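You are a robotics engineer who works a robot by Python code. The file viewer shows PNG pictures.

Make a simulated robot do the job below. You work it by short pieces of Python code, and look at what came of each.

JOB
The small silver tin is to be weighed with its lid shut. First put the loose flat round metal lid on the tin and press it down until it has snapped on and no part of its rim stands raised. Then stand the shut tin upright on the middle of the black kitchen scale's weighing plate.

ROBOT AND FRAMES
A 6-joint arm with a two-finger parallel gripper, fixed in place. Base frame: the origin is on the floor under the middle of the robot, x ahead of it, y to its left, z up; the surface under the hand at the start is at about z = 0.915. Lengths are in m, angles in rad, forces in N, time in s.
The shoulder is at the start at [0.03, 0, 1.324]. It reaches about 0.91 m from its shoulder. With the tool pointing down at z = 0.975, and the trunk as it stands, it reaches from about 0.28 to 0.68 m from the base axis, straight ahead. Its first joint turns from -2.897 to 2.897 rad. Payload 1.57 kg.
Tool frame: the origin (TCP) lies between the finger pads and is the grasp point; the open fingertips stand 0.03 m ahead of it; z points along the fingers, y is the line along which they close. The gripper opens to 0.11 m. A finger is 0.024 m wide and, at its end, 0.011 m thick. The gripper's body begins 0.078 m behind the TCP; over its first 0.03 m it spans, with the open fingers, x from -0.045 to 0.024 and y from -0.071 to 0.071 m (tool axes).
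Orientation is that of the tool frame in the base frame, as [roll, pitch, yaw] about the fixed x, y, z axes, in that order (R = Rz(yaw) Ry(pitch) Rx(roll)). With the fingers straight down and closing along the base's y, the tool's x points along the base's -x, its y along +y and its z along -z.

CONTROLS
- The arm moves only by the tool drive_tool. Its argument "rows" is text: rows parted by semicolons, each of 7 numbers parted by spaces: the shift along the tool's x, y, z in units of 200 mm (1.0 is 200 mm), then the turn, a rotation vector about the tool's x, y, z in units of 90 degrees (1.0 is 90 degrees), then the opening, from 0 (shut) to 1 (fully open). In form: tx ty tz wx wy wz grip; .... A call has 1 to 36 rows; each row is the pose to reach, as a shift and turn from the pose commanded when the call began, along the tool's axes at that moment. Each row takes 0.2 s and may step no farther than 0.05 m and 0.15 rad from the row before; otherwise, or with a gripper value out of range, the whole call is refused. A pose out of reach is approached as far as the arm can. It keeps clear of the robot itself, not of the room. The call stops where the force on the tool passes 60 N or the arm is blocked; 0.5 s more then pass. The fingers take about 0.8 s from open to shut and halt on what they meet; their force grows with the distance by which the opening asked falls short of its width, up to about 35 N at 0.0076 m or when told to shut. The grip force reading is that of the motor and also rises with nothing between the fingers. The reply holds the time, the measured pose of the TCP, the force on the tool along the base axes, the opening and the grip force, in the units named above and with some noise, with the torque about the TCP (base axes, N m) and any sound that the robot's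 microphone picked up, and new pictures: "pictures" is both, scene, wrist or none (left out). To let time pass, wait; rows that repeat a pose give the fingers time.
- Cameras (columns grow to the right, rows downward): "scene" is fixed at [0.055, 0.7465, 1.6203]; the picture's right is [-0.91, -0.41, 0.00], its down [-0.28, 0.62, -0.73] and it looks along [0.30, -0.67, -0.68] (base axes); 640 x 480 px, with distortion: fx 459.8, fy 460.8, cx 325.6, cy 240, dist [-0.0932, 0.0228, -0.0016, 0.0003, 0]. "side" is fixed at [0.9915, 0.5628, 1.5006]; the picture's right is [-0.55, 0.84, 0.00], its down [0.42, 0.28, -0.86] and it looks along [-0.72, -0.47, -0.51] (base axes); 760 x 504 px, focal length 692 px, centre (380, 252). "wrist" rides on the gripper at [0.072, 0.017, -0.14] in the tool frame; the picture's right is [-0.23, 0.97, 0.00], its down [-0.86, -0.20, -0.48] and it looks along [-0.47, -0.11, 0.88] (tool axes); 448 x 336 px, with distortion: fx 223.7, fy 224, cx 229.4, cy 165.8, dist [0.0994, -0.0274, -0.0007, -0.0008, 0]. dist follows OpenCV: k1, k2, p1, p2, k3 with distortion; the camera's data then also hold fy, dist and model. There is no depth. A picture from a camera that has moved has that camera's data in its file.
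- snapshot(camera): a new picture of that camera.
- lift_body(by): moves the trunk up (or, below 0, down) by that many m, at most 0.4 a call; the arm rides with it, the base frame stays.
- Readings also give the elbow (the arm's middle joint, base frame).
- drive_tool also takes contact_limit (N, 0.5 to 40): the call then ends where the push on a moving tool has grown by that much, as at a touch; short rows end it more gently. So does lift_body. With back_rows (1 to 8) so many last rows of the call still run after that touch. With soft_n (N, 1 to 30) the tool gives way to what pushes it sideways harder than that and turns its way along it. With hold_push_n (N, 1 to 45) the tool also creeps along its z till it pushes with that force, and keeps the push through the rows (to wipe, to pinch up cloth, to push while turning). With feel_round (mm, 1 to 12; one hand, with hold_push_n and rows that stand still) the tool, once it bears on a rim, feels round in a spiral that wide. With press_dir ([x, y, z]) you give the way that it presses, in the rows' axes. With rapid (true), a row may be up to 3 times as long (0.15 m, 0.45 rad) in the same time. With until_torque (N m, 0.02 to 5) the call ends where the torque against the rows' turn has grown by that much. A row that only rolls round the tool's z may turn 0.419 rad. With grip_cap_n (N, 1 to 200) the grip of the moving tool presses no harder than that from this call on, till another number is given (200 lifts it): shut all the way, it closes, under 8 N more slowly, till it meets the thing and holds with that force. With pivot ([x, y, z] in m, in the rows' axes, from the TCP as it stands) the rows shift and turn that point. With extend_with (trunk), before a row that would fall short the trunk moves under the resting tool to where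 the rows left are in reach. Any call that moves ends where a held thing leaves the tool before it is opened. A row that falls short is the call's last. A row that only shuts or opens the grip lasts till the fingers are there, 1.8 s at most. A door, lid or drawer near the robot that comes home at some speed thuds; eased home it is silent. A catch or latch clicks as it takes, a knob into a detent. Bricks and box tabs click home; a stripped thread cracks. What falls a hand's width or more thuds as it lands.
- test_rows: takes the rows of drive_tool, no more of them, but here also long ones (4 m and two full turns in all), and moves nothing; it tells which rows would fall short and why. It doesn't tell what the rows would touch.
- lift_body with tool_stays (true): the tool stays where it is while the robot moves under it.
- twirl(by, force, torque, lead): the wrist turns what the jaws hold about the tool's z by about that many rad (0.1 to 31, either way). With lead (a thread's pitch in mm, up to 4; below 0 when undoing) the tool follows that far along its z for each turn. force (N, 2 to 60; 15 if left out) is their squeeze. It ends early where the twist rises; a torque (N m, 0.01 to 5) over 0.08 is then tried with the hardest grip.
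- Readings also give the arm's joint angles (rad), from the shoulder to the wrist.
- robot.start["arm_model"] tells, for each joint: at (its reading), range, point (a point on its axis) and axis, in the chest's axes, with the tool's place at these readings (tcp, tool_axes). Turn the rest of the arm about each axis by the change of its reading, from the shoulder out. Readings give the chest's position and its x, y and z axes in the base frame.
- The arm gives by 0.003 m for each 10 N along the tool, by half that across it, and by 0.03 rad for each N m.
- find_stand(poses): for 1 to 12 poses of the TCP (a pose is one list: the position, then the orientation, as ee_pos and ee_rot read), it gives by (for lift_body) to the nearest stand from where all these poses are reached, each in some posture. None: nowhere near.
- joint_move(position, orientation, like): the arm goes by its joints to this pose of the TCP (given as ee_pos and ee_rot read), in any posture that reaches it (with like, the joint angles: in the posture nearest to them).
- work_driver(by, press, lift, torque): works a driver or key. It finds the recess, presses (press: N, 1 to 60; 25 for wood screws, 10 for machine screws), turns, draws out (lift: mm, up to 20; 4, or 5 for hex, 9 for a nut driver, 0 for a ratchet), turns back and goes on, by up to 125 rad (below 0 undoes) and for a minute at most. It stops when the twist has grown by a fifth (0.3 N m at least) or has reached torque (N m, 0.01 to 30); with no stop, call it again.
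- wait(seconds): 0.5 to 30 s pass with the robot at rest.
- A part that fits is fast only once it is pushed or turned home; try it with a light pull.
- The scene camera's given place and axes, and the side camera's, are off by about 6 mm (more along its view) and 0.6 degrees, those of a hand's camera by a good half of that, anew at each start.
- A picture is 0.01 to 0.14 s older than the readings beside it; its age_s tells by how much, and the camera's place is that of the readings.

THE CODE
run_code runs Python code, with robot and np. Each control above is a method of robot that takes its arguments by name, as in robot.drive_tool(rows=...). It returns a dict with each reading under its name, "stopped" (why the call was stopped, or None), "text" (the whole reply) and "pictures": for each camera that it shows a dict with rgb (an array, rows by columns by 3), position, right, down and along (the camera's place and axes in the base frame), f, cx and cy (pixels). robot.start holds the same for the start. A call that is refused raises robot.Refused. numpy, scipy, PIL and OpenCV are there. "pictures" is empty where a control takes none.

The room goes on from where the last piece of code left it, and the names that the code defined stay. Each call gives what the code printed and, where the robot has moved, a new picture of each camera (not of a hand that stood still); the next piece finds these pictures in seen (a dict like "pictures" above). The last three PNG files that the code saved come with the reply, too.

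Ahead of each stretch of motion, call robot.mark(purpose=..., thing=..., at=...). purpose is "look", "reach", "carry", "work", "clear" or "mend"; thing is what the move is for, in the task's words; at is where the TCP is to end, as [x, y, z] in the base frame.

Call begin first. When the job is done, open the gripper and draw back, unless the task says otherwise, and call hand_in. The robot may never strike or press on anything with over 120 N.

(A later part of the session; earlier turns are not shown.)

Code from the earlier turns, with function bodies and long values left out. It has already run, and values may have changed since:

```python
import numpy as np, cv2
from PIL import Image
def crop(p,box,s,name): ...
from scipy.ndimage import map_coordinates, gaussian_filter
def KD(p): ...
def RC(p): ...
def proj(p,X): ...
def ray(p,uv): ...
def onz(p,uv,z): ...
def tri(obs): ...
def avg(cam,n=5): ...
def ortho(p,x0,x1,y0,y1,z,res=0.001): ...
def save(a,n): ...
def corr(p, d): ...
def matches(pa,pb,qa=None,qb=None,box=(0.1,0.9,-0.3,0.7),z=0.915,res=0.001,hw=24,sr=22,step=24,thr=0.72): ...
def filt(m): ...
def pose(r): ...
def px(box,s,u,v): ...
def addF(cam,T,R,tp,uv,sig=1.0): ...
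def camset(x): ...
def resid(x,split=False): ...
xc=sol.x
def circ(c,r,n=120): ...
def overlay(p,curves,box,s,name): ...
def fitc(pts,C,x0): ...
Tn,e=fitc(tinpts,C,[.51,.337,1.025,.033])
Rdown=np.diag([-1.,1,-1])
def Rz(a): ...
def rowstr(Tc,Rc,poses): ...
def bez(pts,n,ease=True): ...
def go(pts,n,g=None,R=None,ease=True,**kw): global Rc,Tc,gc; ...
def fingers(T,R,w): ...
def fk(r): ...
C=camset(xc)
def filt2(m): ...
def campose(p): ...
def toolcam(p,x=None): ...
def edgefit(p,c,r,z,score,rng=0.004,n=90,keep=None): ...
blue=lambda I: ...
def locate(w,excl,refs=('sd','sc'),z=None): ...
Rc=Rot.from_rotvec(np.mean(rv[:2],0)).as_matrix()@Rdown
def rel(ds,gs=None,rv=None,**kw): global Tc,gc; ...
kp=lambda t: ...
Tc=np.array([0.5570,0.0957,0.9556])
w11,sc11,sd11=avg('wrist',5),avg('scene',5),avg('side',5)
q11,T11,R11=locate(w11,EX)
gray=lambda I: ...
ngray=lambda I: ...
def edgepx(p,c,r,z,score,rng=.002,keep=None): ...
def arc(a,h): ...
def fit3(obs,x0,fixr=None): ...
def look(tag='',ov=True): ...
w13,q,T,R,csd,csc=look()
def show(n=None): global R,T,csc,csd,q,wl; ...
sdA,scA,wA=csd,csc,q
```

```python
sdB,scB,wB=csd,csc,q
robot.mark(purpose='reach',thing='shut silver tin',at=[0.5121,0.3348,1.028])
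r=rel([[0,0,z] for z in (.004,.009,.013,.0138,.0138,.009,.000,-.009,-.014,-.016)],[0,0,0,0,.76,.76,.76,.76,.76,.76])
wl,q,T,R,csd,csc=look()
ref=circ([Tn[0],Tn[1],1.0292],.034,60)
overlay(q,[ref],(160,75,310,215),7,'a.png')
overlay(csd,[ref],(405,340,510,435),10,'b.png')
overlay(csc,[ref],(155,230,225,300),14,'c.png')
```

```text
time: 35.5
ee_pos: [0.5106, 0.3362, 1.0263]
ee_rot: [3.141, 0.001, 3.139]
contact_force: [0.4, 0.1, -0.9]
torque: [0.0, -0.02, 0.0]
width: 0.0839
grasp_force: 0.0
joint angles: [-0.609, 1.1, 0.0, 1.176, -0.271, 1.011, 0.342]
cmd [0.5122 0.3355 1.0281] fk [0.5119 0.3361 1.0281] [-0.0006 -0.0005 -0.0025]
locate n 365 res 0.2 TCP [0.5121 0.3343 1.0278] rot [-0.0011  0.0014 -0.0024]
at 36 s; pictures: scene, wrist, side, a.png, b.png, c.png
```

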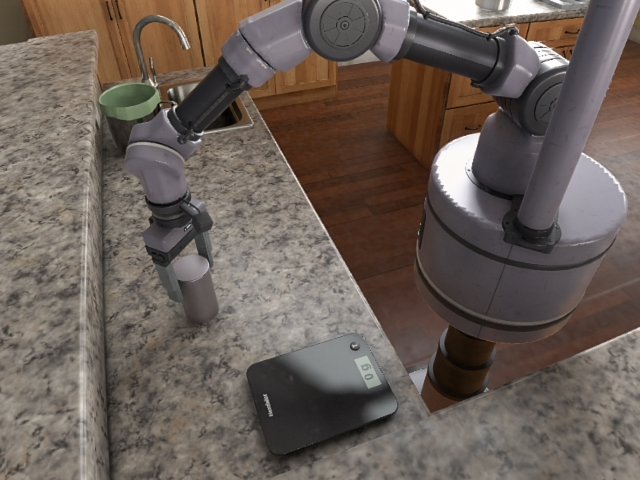

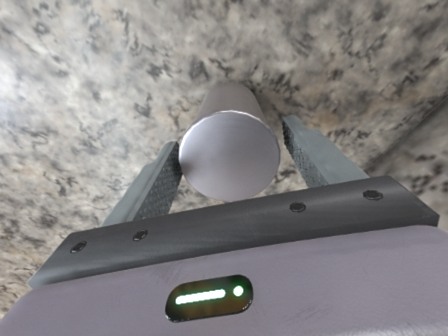

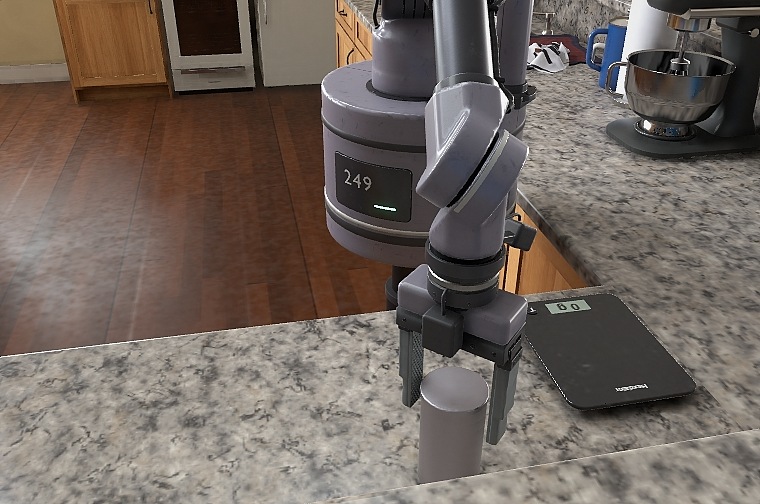

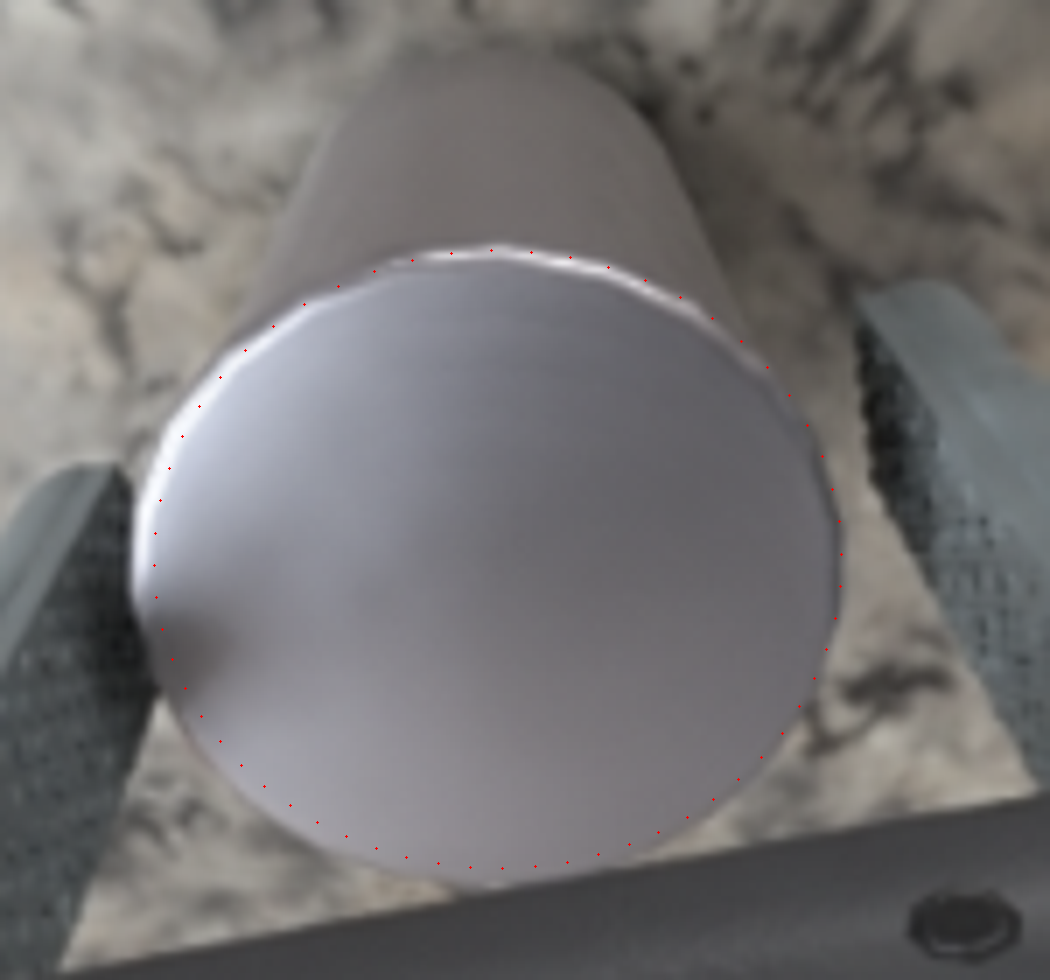

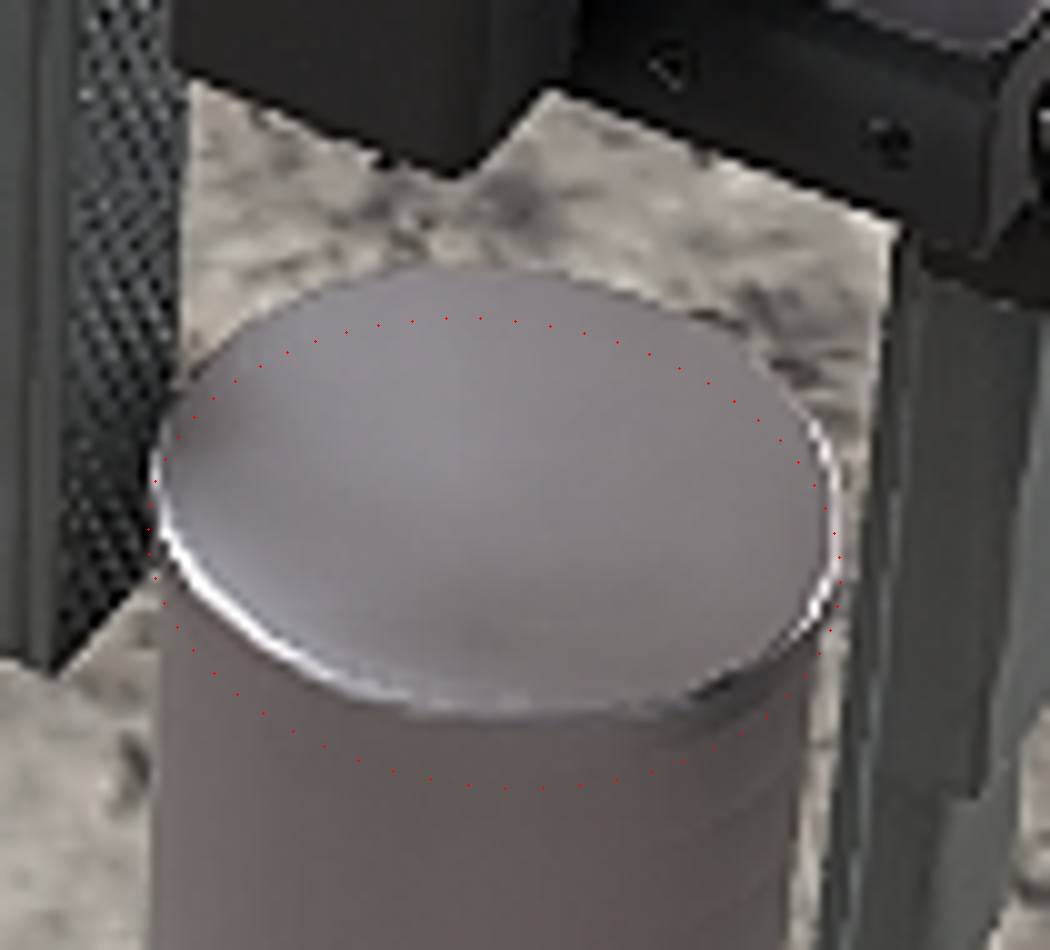

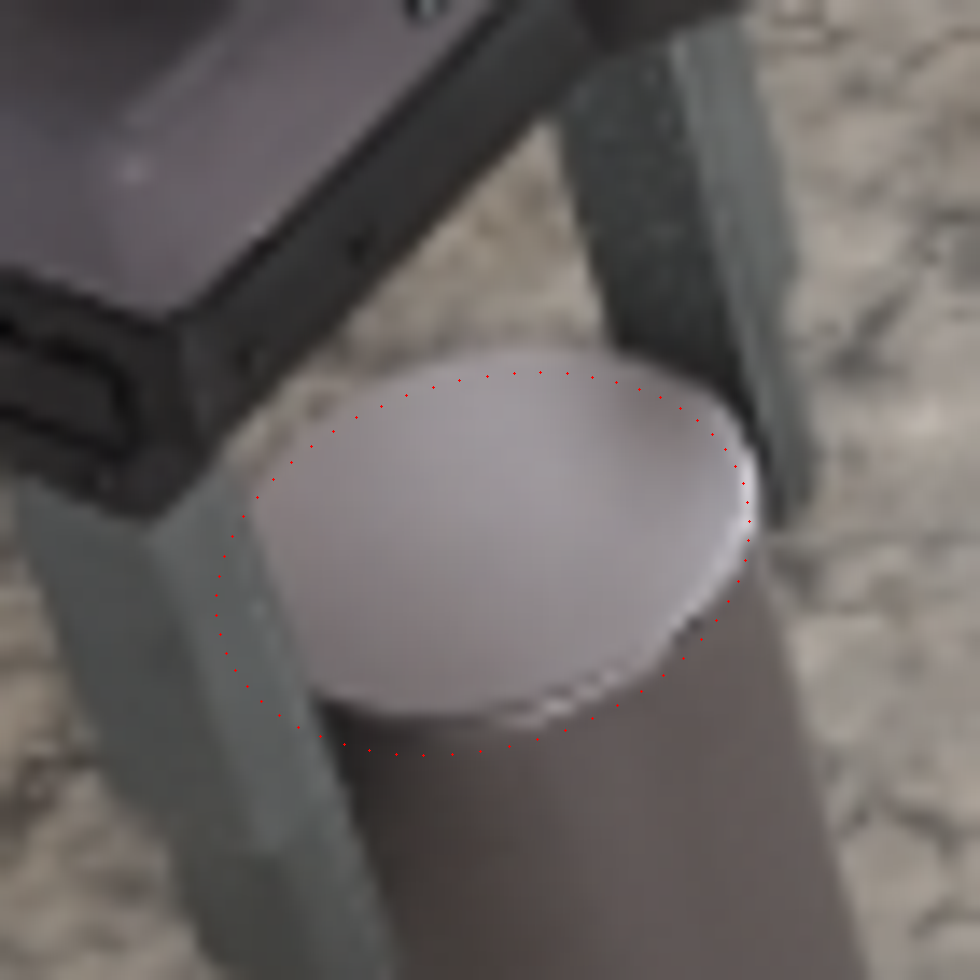

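```python
sdC,scC,wC=corr(avg('side',12),xc[6:12]),corr(avg('scene',12),xc[0:6]),q
def strip(ps,box,s,name,gain=None):
    ims=[]
    for p in ps:
        a=np.asarray(p['rgb'],float)
        if gain: a=(a-gain[0])*255/(gain[1]-gain[0])
        im=Image.fromarray(np.clip(a,0,255).astype(np.uint8)).crop(box);ims.append(np.array(im.resize((im.width*s,im.height*s),Image.BICUBIC)))
    save(np.hstack(ims),name)
strip([C['sd'],sdB,sdC],(412,360,496,490),6,'a.png',(50,170))
strip([C['sc'],scB,scC],(165,248,228,330),8,'b.png',(50,170))
# tin body silhouettes
def rowedge(p,v,u0,u1,sgn):
    I=np.asarray(p['rgb'],float).mean(2);us=np.arange(u0,u1,.05)
    g=np.gradient(gaussian_filter(map_coordinates(I,[np.full(len(us),v),us],order=3),6))*sgn
    return us[g.argmax()]
for nm,ps,vs,uu,sg in [('side left',[C['sd'],sdA,sdB,sdC],range(425,480,6),(416,425),-1),('side right',[C['sd'],sdA,sdB,sdC],range(440,470,4),(477,488),1),('scene right',[C['sc'],scA,scB,scC],range(280,305,3),(206,222),1),('scene left',[C['sc'],scA,scB,scC],range(305,317,2),(179,190),-1)]:
    print(nm);print(np.array([[rowedge(p,v,*uu,sg) for v in vs] for p in ps]))
```

```text
side left
[[419.45 419.3  418.55 418.55 418.5  418.6  418.2  418.45 417.85 418.25]
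 [419.1  418.55 418.5  418.55 417.   418.45 417.65 418.45 417.7  418.5 ]
 [419.45 418.95 418.55 418.55 418.5  418.5  417.6  417.95 419.55 418.25]
 [419.5  419.35 418.8  418.6  418.55 418.6  418.4  418.25 421.3  419.2 ]]
side right
[[482.5  482.35 481.5  481.45 480.6  480.35 479.6  483.85]
 [482.45 482.35 481.5  481.35 480.5  479.7  480.55 483.9 ]
 [482.5  482.35 481.45 481.35 480.55 480.3  486.8  483.85]
 [482.5  482.3  481.45 481.35 480.5  484.55 486.8  483.95]]
scene right
[[210.6  211.35 211.9  212.7  213.5  214.4  215.35 215.75 216.6 ]
 [210.65 211.35 212.05 212.8  213.55 214.4  215.35 216.1  216.75]
 [210.6  211.35 212.   212.75 213.55 214.35 215.35 215.9  216.6 ]
 [211.65 212.2  213.45 213.4  214.55 215.45 216.4  216.85 217.75]]
scene left
[[181.15 181.65 182.55 183.3  183.9  184.5 ]
 [181.2  182.05 182.65 183.3  183.95 184.65]
 [181.15 181.9  182.6  183.3  184.05 184.6 ]
 [181.85 182.9  183.55 184.2  184.6  185.4 ]]
at 36 s; pictures: a.png, b.png
```

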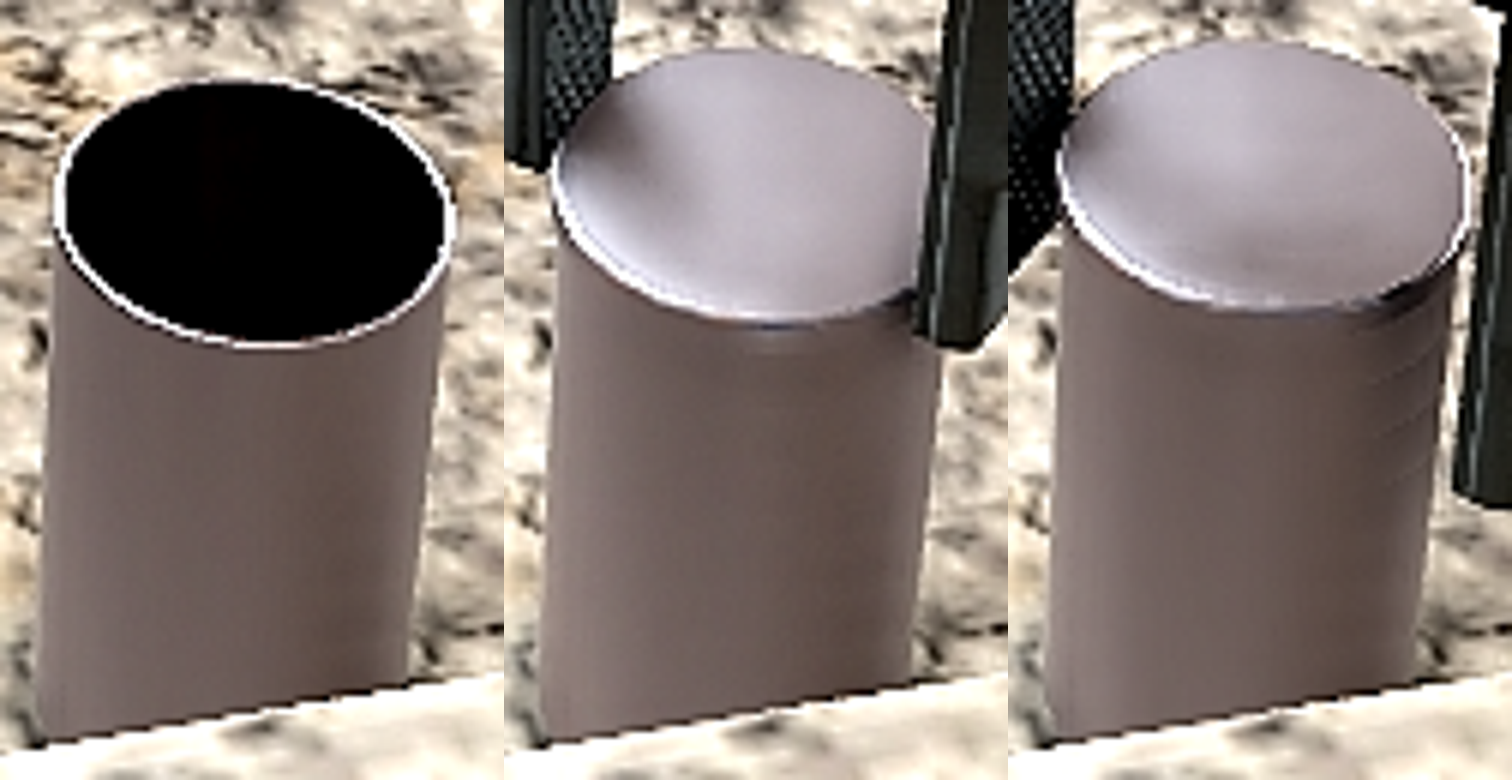

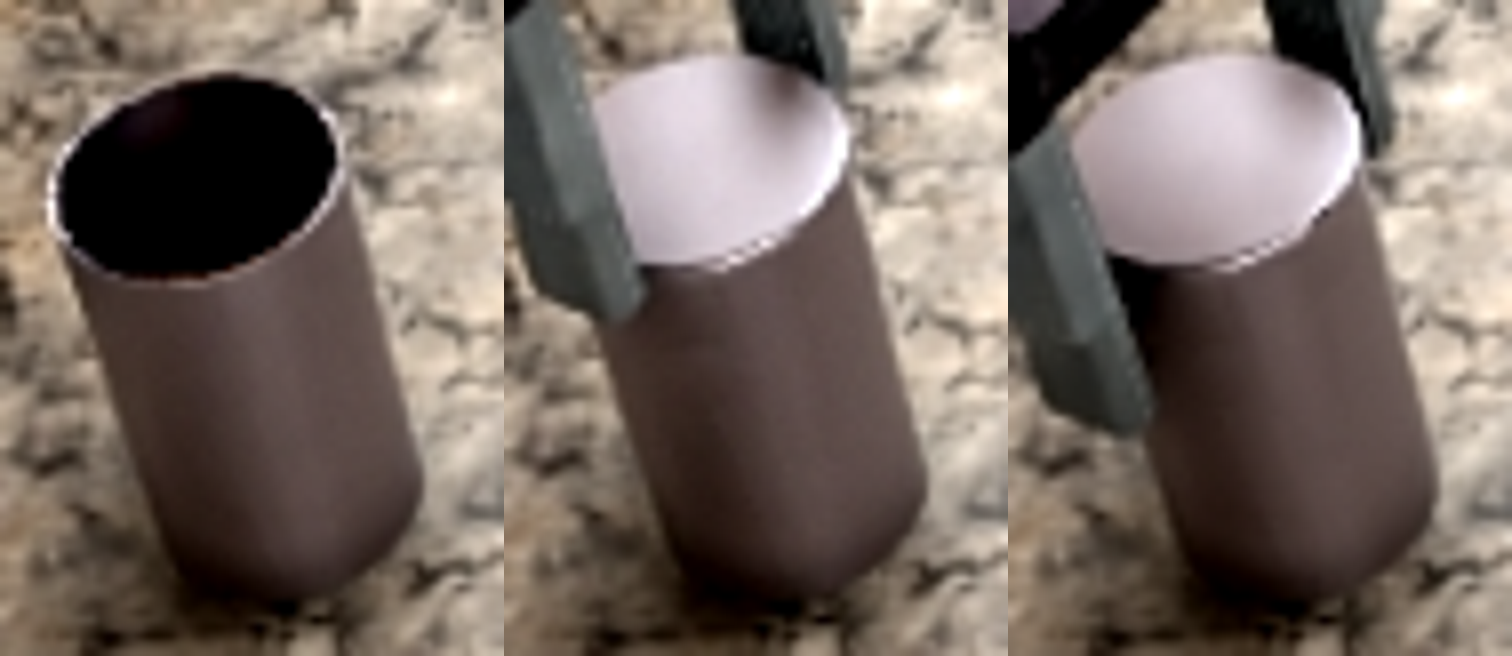

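```python
def unwrap(p,c,z,rr=(.029,.041)):
    t=np.radians(np.arange(0,360,.25));rs=np.linspace(*rr,121)
    X=np.stack([c[0]+rs[:,None]*np.cos(t),c[1]+rs[:,None]*np.sin(t),np.full((len(rs),len(t)),z)],-1)
    uv=proj(p,X.reshape(-1,3)).reshape(len(rs),len(t),2).astype(np.float32)
    a=cv2.remap(np.asarray(p['rgb'],np.float32),uv[...,0],uv[...,1],cv2.INTER_CUBIC)
    return a
c11=T11+R11@[.0004,.0004,.025]
sd11c,sc11c=corr(sd11,xc[6:12]),corr(sc11,xc[0:6])
cB=np.array([.5119,.3347,1.0336]);cC=cB+[-.00175,-.0008,0]
ST={'11':(sd11c,sc11c,q11,c11),'A':(sdA,scA,wA,cB),'B':(sdB,scB,wB,cB),'C':(sdC,scC,wC,cC)}
for i,n in enumerate(['a.png','b.png','c.png']):
    rows=[]
    for k,s in ST.items():
        a=(unwrap(s[i],s[3],s[3][2])-50)*1.8;a[50,::6]=(255,0,0);a[:2]=0;a[:8,::180]=(0,255,0);rows.append(cv2.resize(a,None,fx=1,fy=1.5))
    save(np.vstack(rows),n)
```

```text
at 36 s; pictures: a.png, b.png, c.png
```

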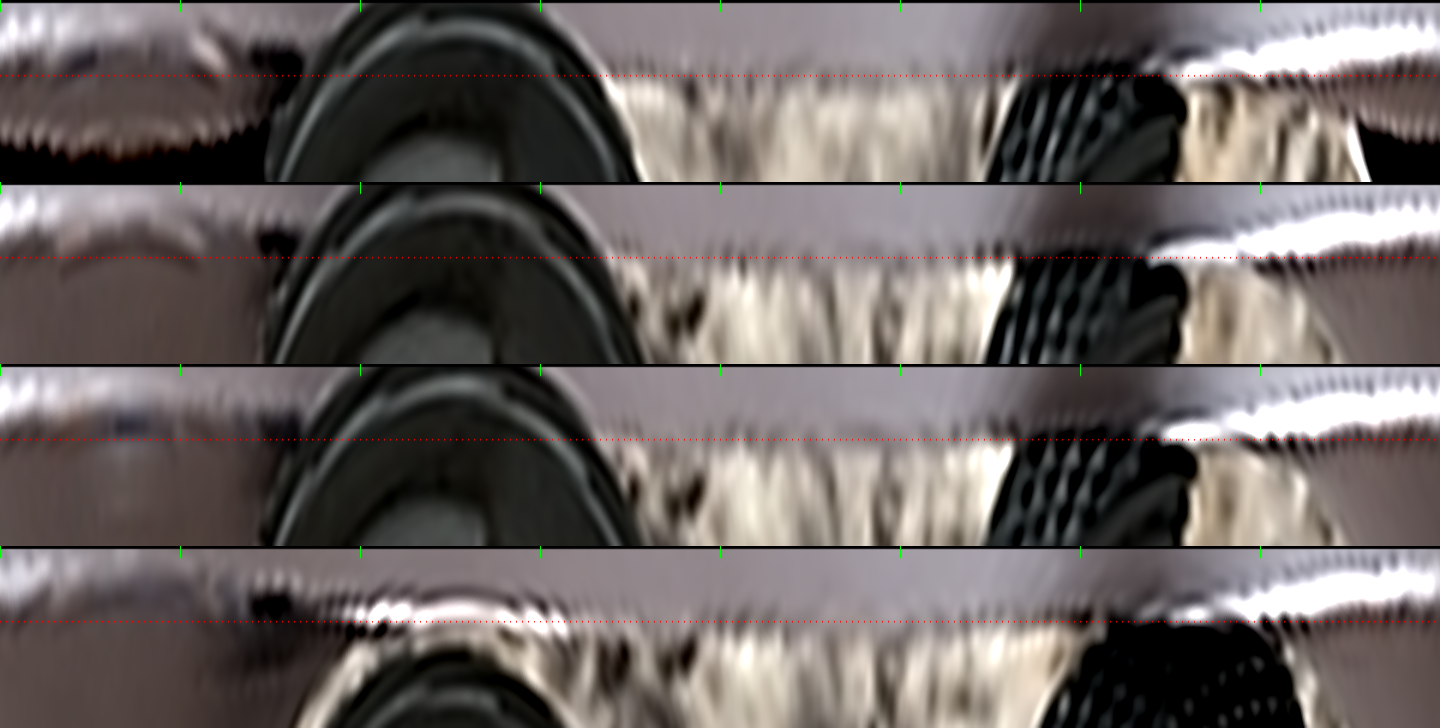

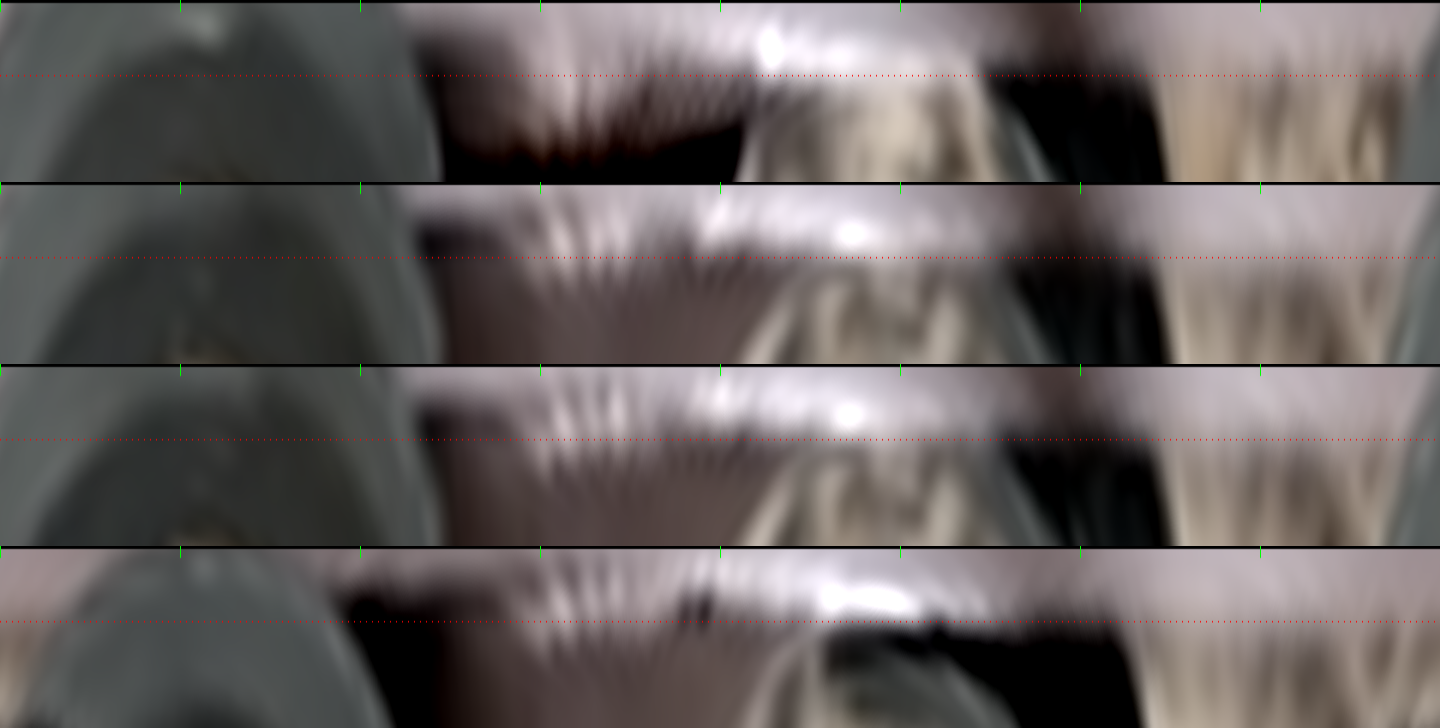

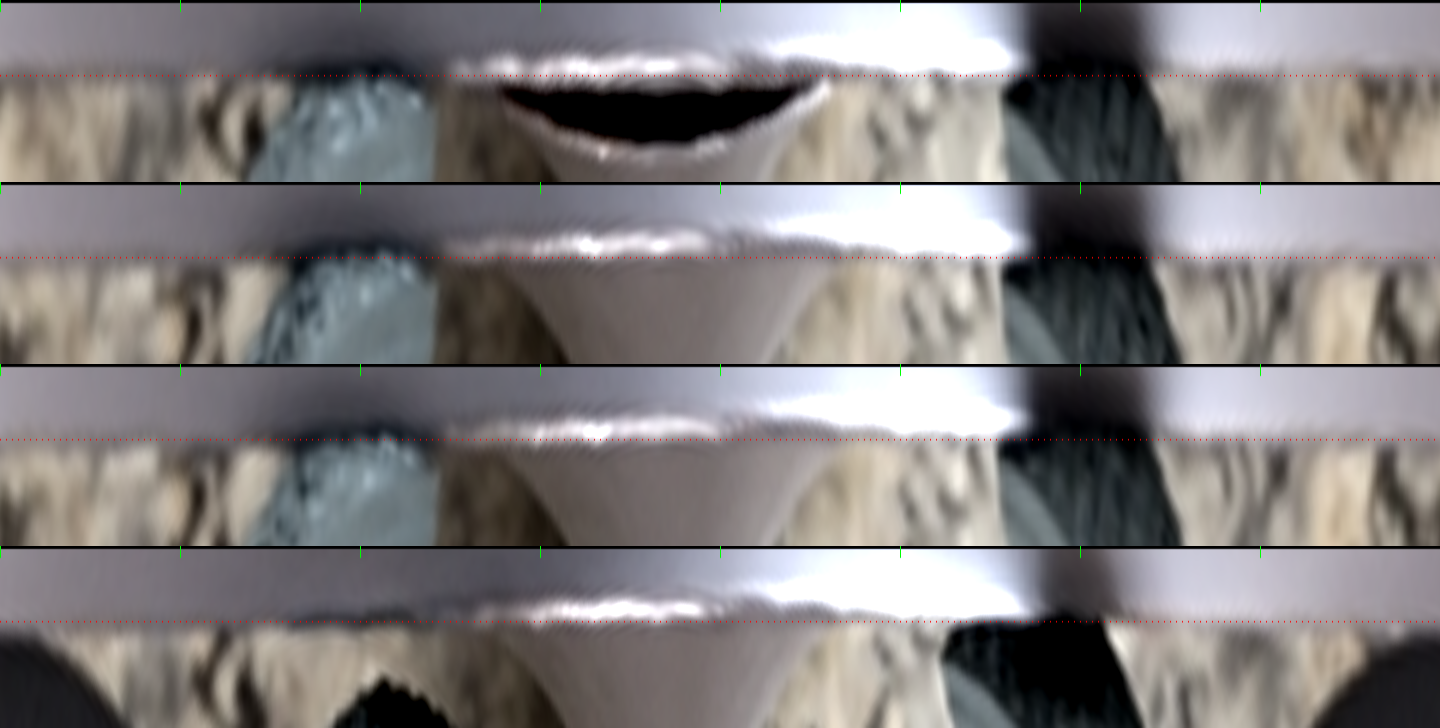

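```python
r=rel([[-.0018,-.0006,0]]*3,[.7,0,0],grip_cap_n=20)
robot.mark(purpose='work',thing='flat round metal lid',at=[0.5103,0.334,1.036])
r=rel([[0,0,z] for z in (.001,.003,.006,.008,.008,.008)])
wl,q,T,R,csd,csc=look()
strip([sdC,csd],(405,350,505,490),7,'a.png',(40,190))
strip([scC,csc],(160,240,230,330),10,'b.png',(40,190))
overlay(q,[],(160,75,310,215),7,'c.png')
```

```text
time: 37.4
ee_pos: [0.5088, 0.3363, 1.0274]
ee_rot: [3.141, 0.002, 3.137]
contact_force: [0.1, 0.2, 0.4]
mean force: [0.1, -0.08, 0.02]
torque: [0.0, -0.03, 0.01]
width: 0.0673
grasp_force: 20.4
joint angles: [-0.613, 1.093, 0.0, 1.194, -0.265, 0.997, 0.349]
cmd [0.5104 0.3349 1.0281] fk [0.5082 0.3367 1.0274] [ 0.0009 -0.0003 -0.0024]
time: 38.8
ee_pos: [0.5085, 0.3357, 1.0362]
ee_rot: [3.141, 0.002, 3.137]
contact_force: [-0.3, -0.7, -0.6]
mean force: [0.42, -0.26, -0.63]
torque: [-0.01, -0.01, 0.02]
width: 0.0673
grasp_force: 20.4
joint angles: [-0.611, 1.073, 0.0, 1.203, -0.271, 1.011, 0.344]
cmd [0.5104 0.3349 1.0361] fk [0.5084 0.3351 1.0367] [-0.0006 -0.0005 -0.0025]
locate n 406 res 0.19 TCP [0.5095 0.3334 1.0351] rot [-0.0001 -0.0008 -0.0027]
at 39 s; pictures: scene, wrist, side, a.png, b.png, c.png
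```

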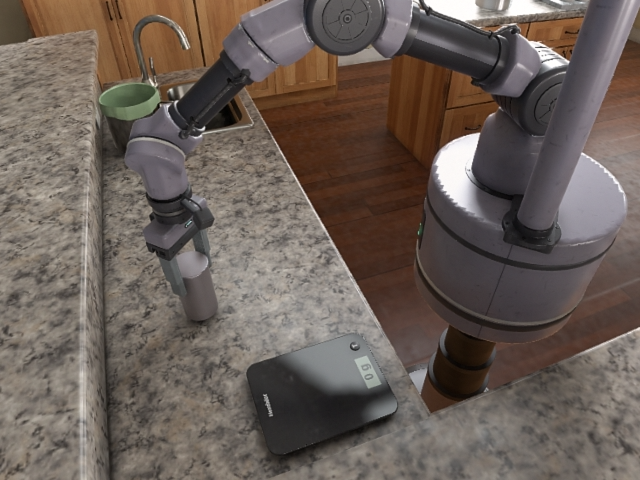

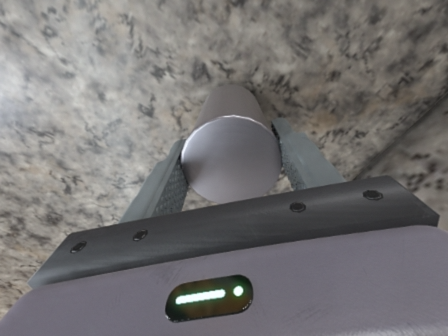

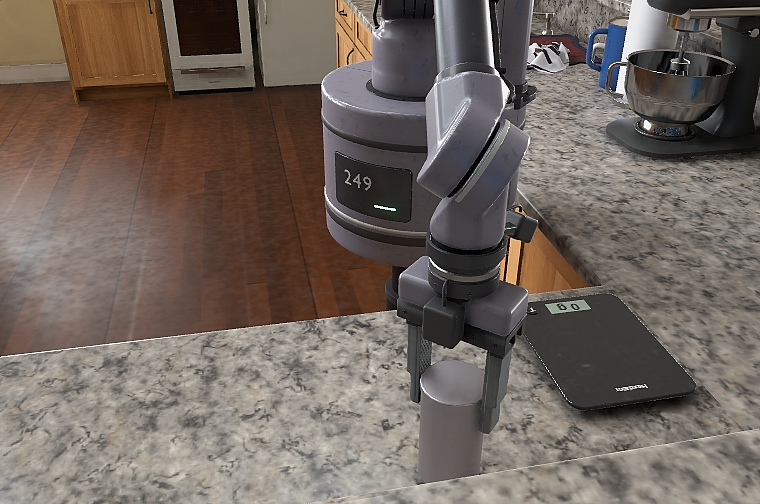

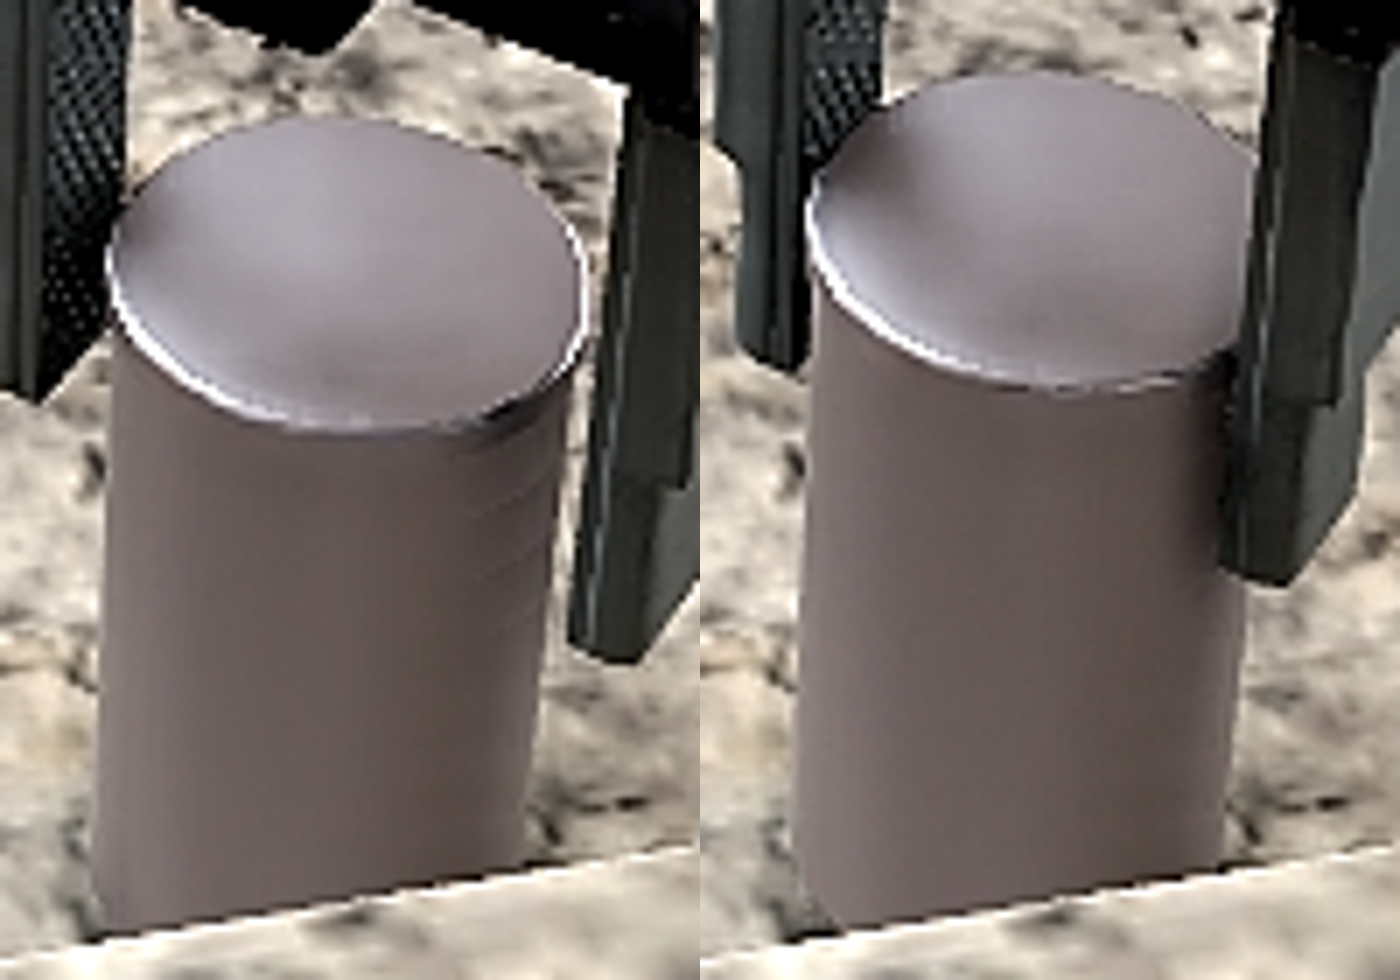

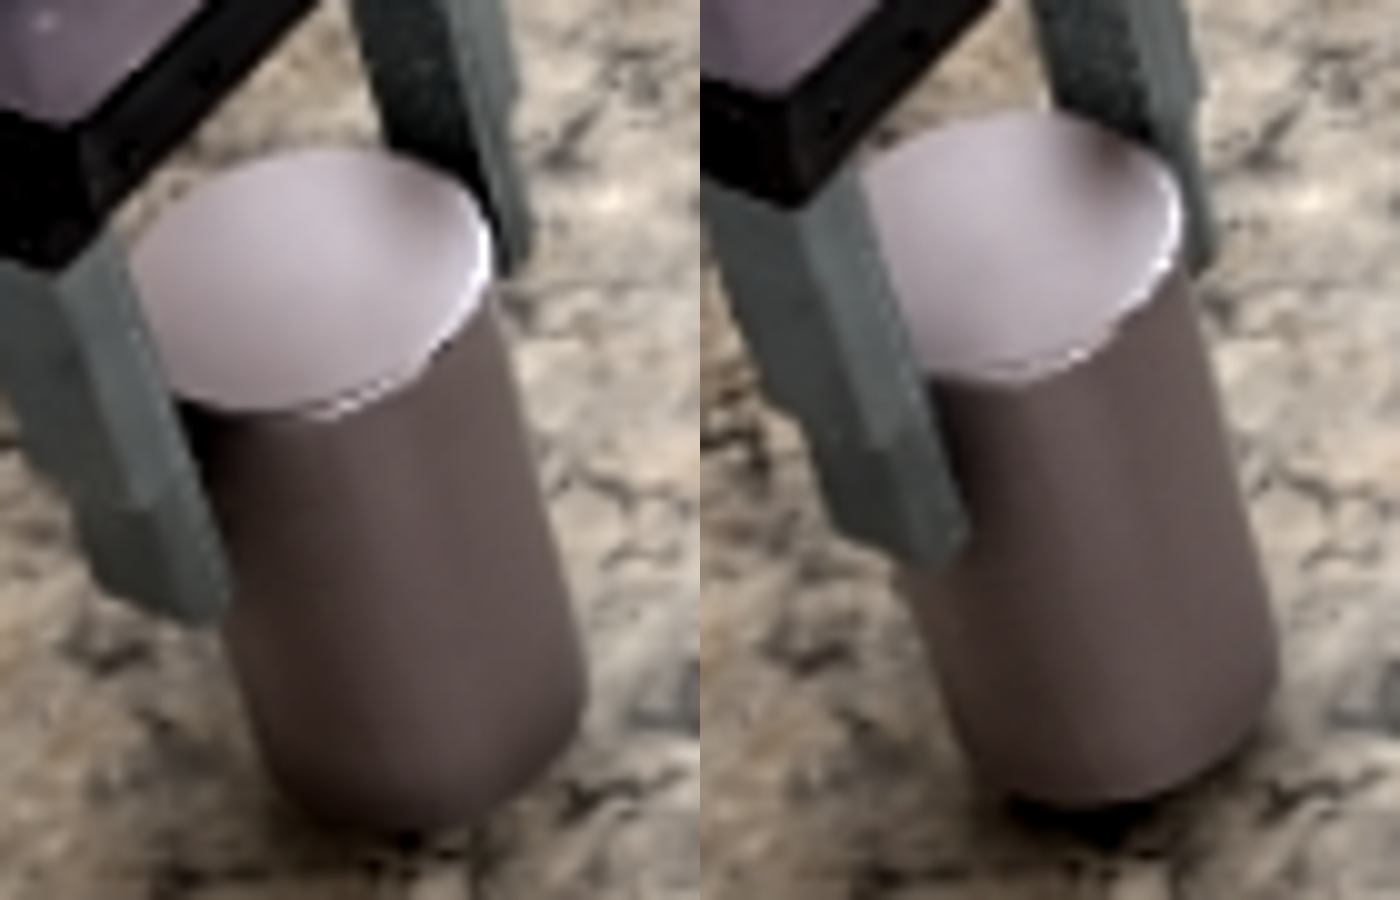

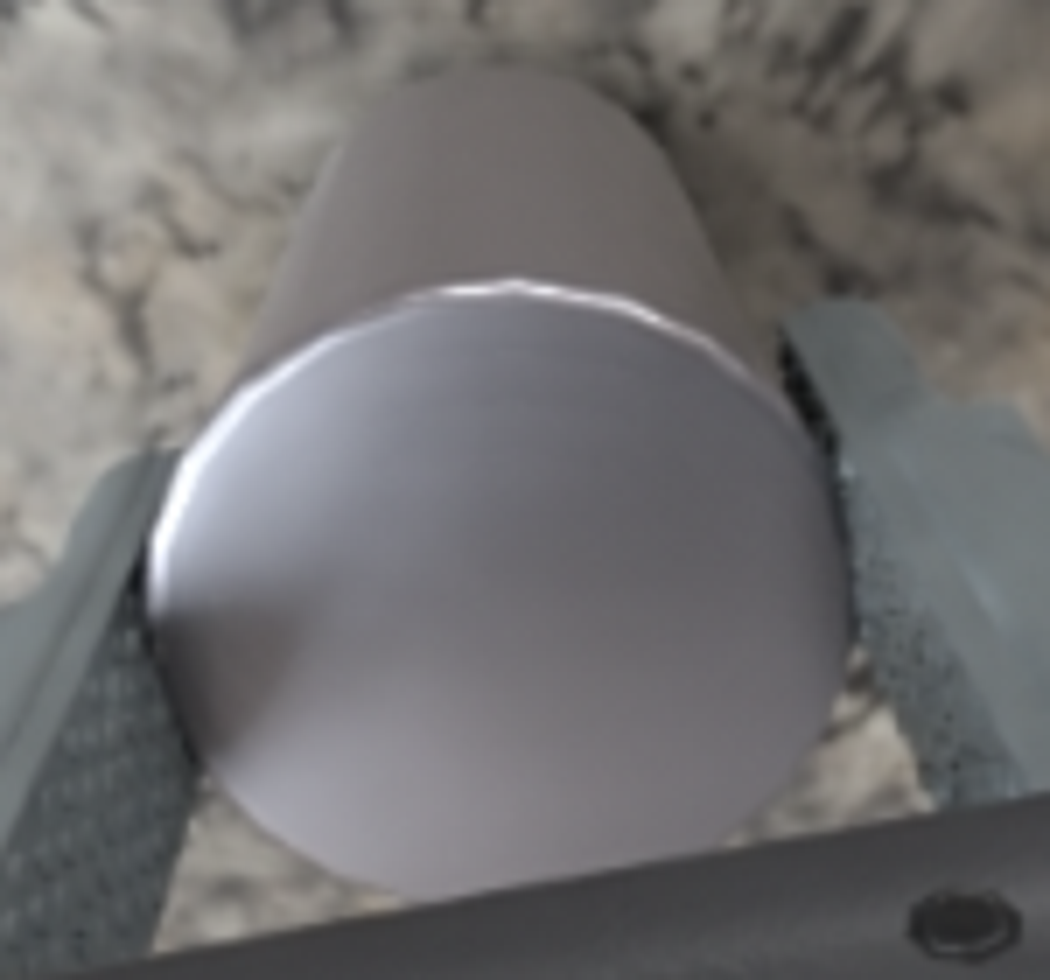

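```python
zs_=0.9335
bx=(0.05,0.38,0.23,0.56)
outs=[]
for p in (C['sc'],C['sd'],csc):
    o=ortho(p,*bx,zs_,0.0005);outs.append(o)
g=outs[1].mean(2);m=(gaussian_filter(g,1)<75).astype(np.uint8)
# axes along the scale
e1=np.array([1,1])/np.sqrt(2);e2=np.array([-1,1])/np.sqrt(2)
c0=np.array([0.225,0.400])
def ortho2(p,c,ang,z,h=.14,res=.0004):
    e1=np.array([np.cos(ang),np.sin(ang)]);e2=np.array([-e1[1],e1[0]])
    a=np.arange(-h,h,res);b=np.arange(-.11,.11,res);A,B=np.meshgrid(a,b,indexing='ij')
    XY=c+A[...,None]*e1+B[...,None]*e2
    uv=proj(p,np.c_[XY.reshape(-1,2),np.full(A.size,z)]).reshape(A.shape+(2,)).astype(np.float32)
    o=cv2.remap(np.asarray(p['rgb'],np.float32),uv[...,0],uv[...,1],cv2.INTER_CUBIC)*1.4
    o[len(a)//2,::4]=(255,0,0);o[::4,len(b)//2]=(255,0,0);return o
save(np.hstack([ortho2(p,c0,np.pi/4,zs_) for p in (csc,C['sd'])]),'a.png')
print(robot.test_rows(rows=rowstr(Tc,Rc,[([.49,.34,1.08],Rdown,0),([.3,.385,1.085],Rdown,0),([.225,.40,1.08],Rdown,0),([.225,.40,1.04],Rdown,0),([.225,.40,1.2],Rdown,0)]))['text'])
```

```text
every row is in reach
at 39 s; pictures: scene, wrist, side, a.png
```

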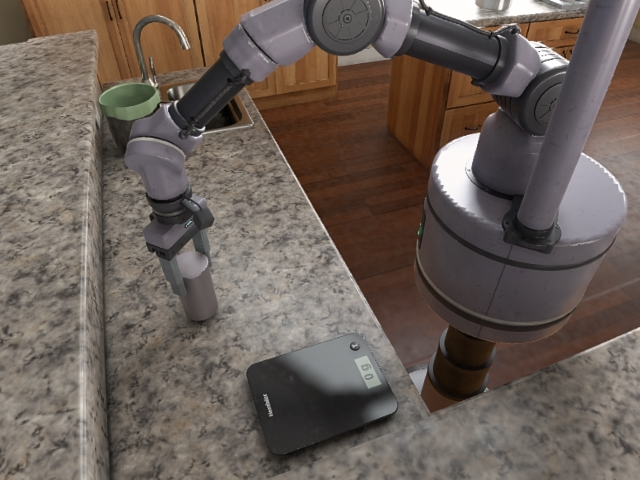

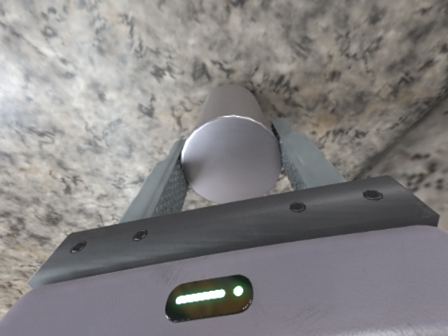

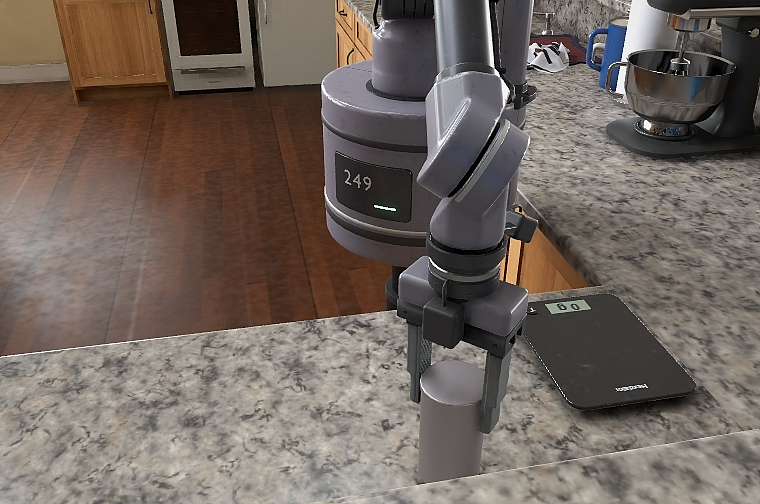

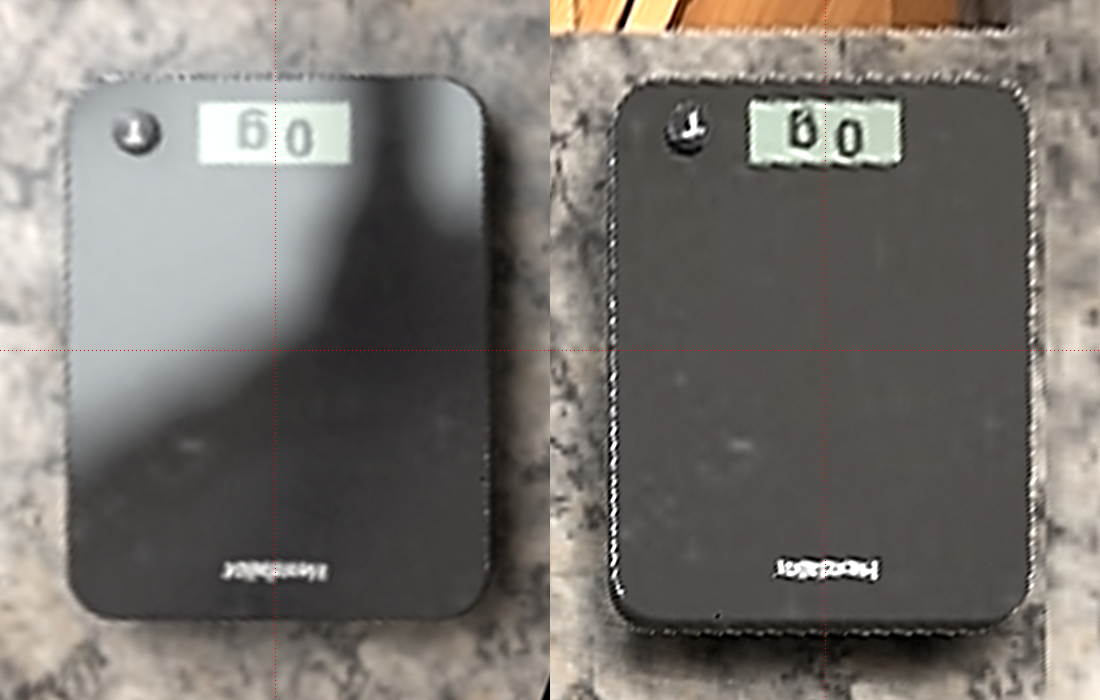

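```python
robot.mark(purpose='carry',thing='shut silver tin',at=[0.228,0.403,1.046])
r=go([[0.505,0.336,1.08],[0.37,0.37,1.088],[0.2285,0.4035,1.088],[0.2285,0.4035,1.053]],20)
if not r['stopped']:
    r=rel([[0,0,-.0015],[0,0,-.003]]+[[0,0,-.003-.0007*i] for i in range(1,12)],contact_limit=2.5)
wS=avg('wrist',3);csd=corr(avg('side',4),xc[6:12]);csc=corr(avg('scene',4),xc[0:6])
cc=[.2287,.4037]
overlay(csd,[circ(cc+[zs_],.033,40),circ(cc+[zs_+.118],.034,40)],(500,210,710,420),5,'a.png')
overlay(csc,[circ(cc+[zs_],.033,40),circ(cc+[zs_+.118],.034,40)],(235,290,410,465),6,'b.png')
```

```text
time: 43.1
ee_pos: [0.2267, 0.4036, 1.0518]
ee_rot: [3.141, 0.002, 3.139]
contact_force: [0.1, -0.1, 0.0]
torque: [0.03, 0.0, 0.0]
width: 0.0673
grasp_force: 20.2
joint angles: [-1.115, 0.745, 0.0, 1.874, -0.155, 0.602, 0.965]
elbow: [0.1427, 0.2335, 1.5532]
joints allow a turn about the tool's z of: [1.92, -3.84]
trunk travel left (down, up): [-0.317, 0.273]
chest position: [0.0001, 0.0005, 1.3254]
chest axes: [[1.0, 0.0, 0.0], [0.0, 1.0, -0.0001], [0.0, 0.0001, 1.0]]
stopped None cmd [0.2285 0.4035 1.053 ]
time: 45.9
ee_pos: [0.2279, 0.4035, 1.0444]
ee_rot: [3.141, 0.002, 3.137]
contact_force: [0.3, -0.6, 0.4]
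torque: [0.01, -0.02, -0.03]
width: 0.0673
grasp_force: 20.5
joint angles: [-1.115, 0.764, 0.0, 1.873, -0.15, 0.585, 0.97]
stopped in row 11: the force on the tool changed by as much as was asked; the commanded pose now lies on the row's line, as far along as the tool got
cmd [0.2277 0.4033 1.0449] fk [0.2277 0.4033 1.0454] [-0.0004 -0.0002 -0.0041]
at 46 s; pictures: scene, wrist, side, a.png, b.png
```

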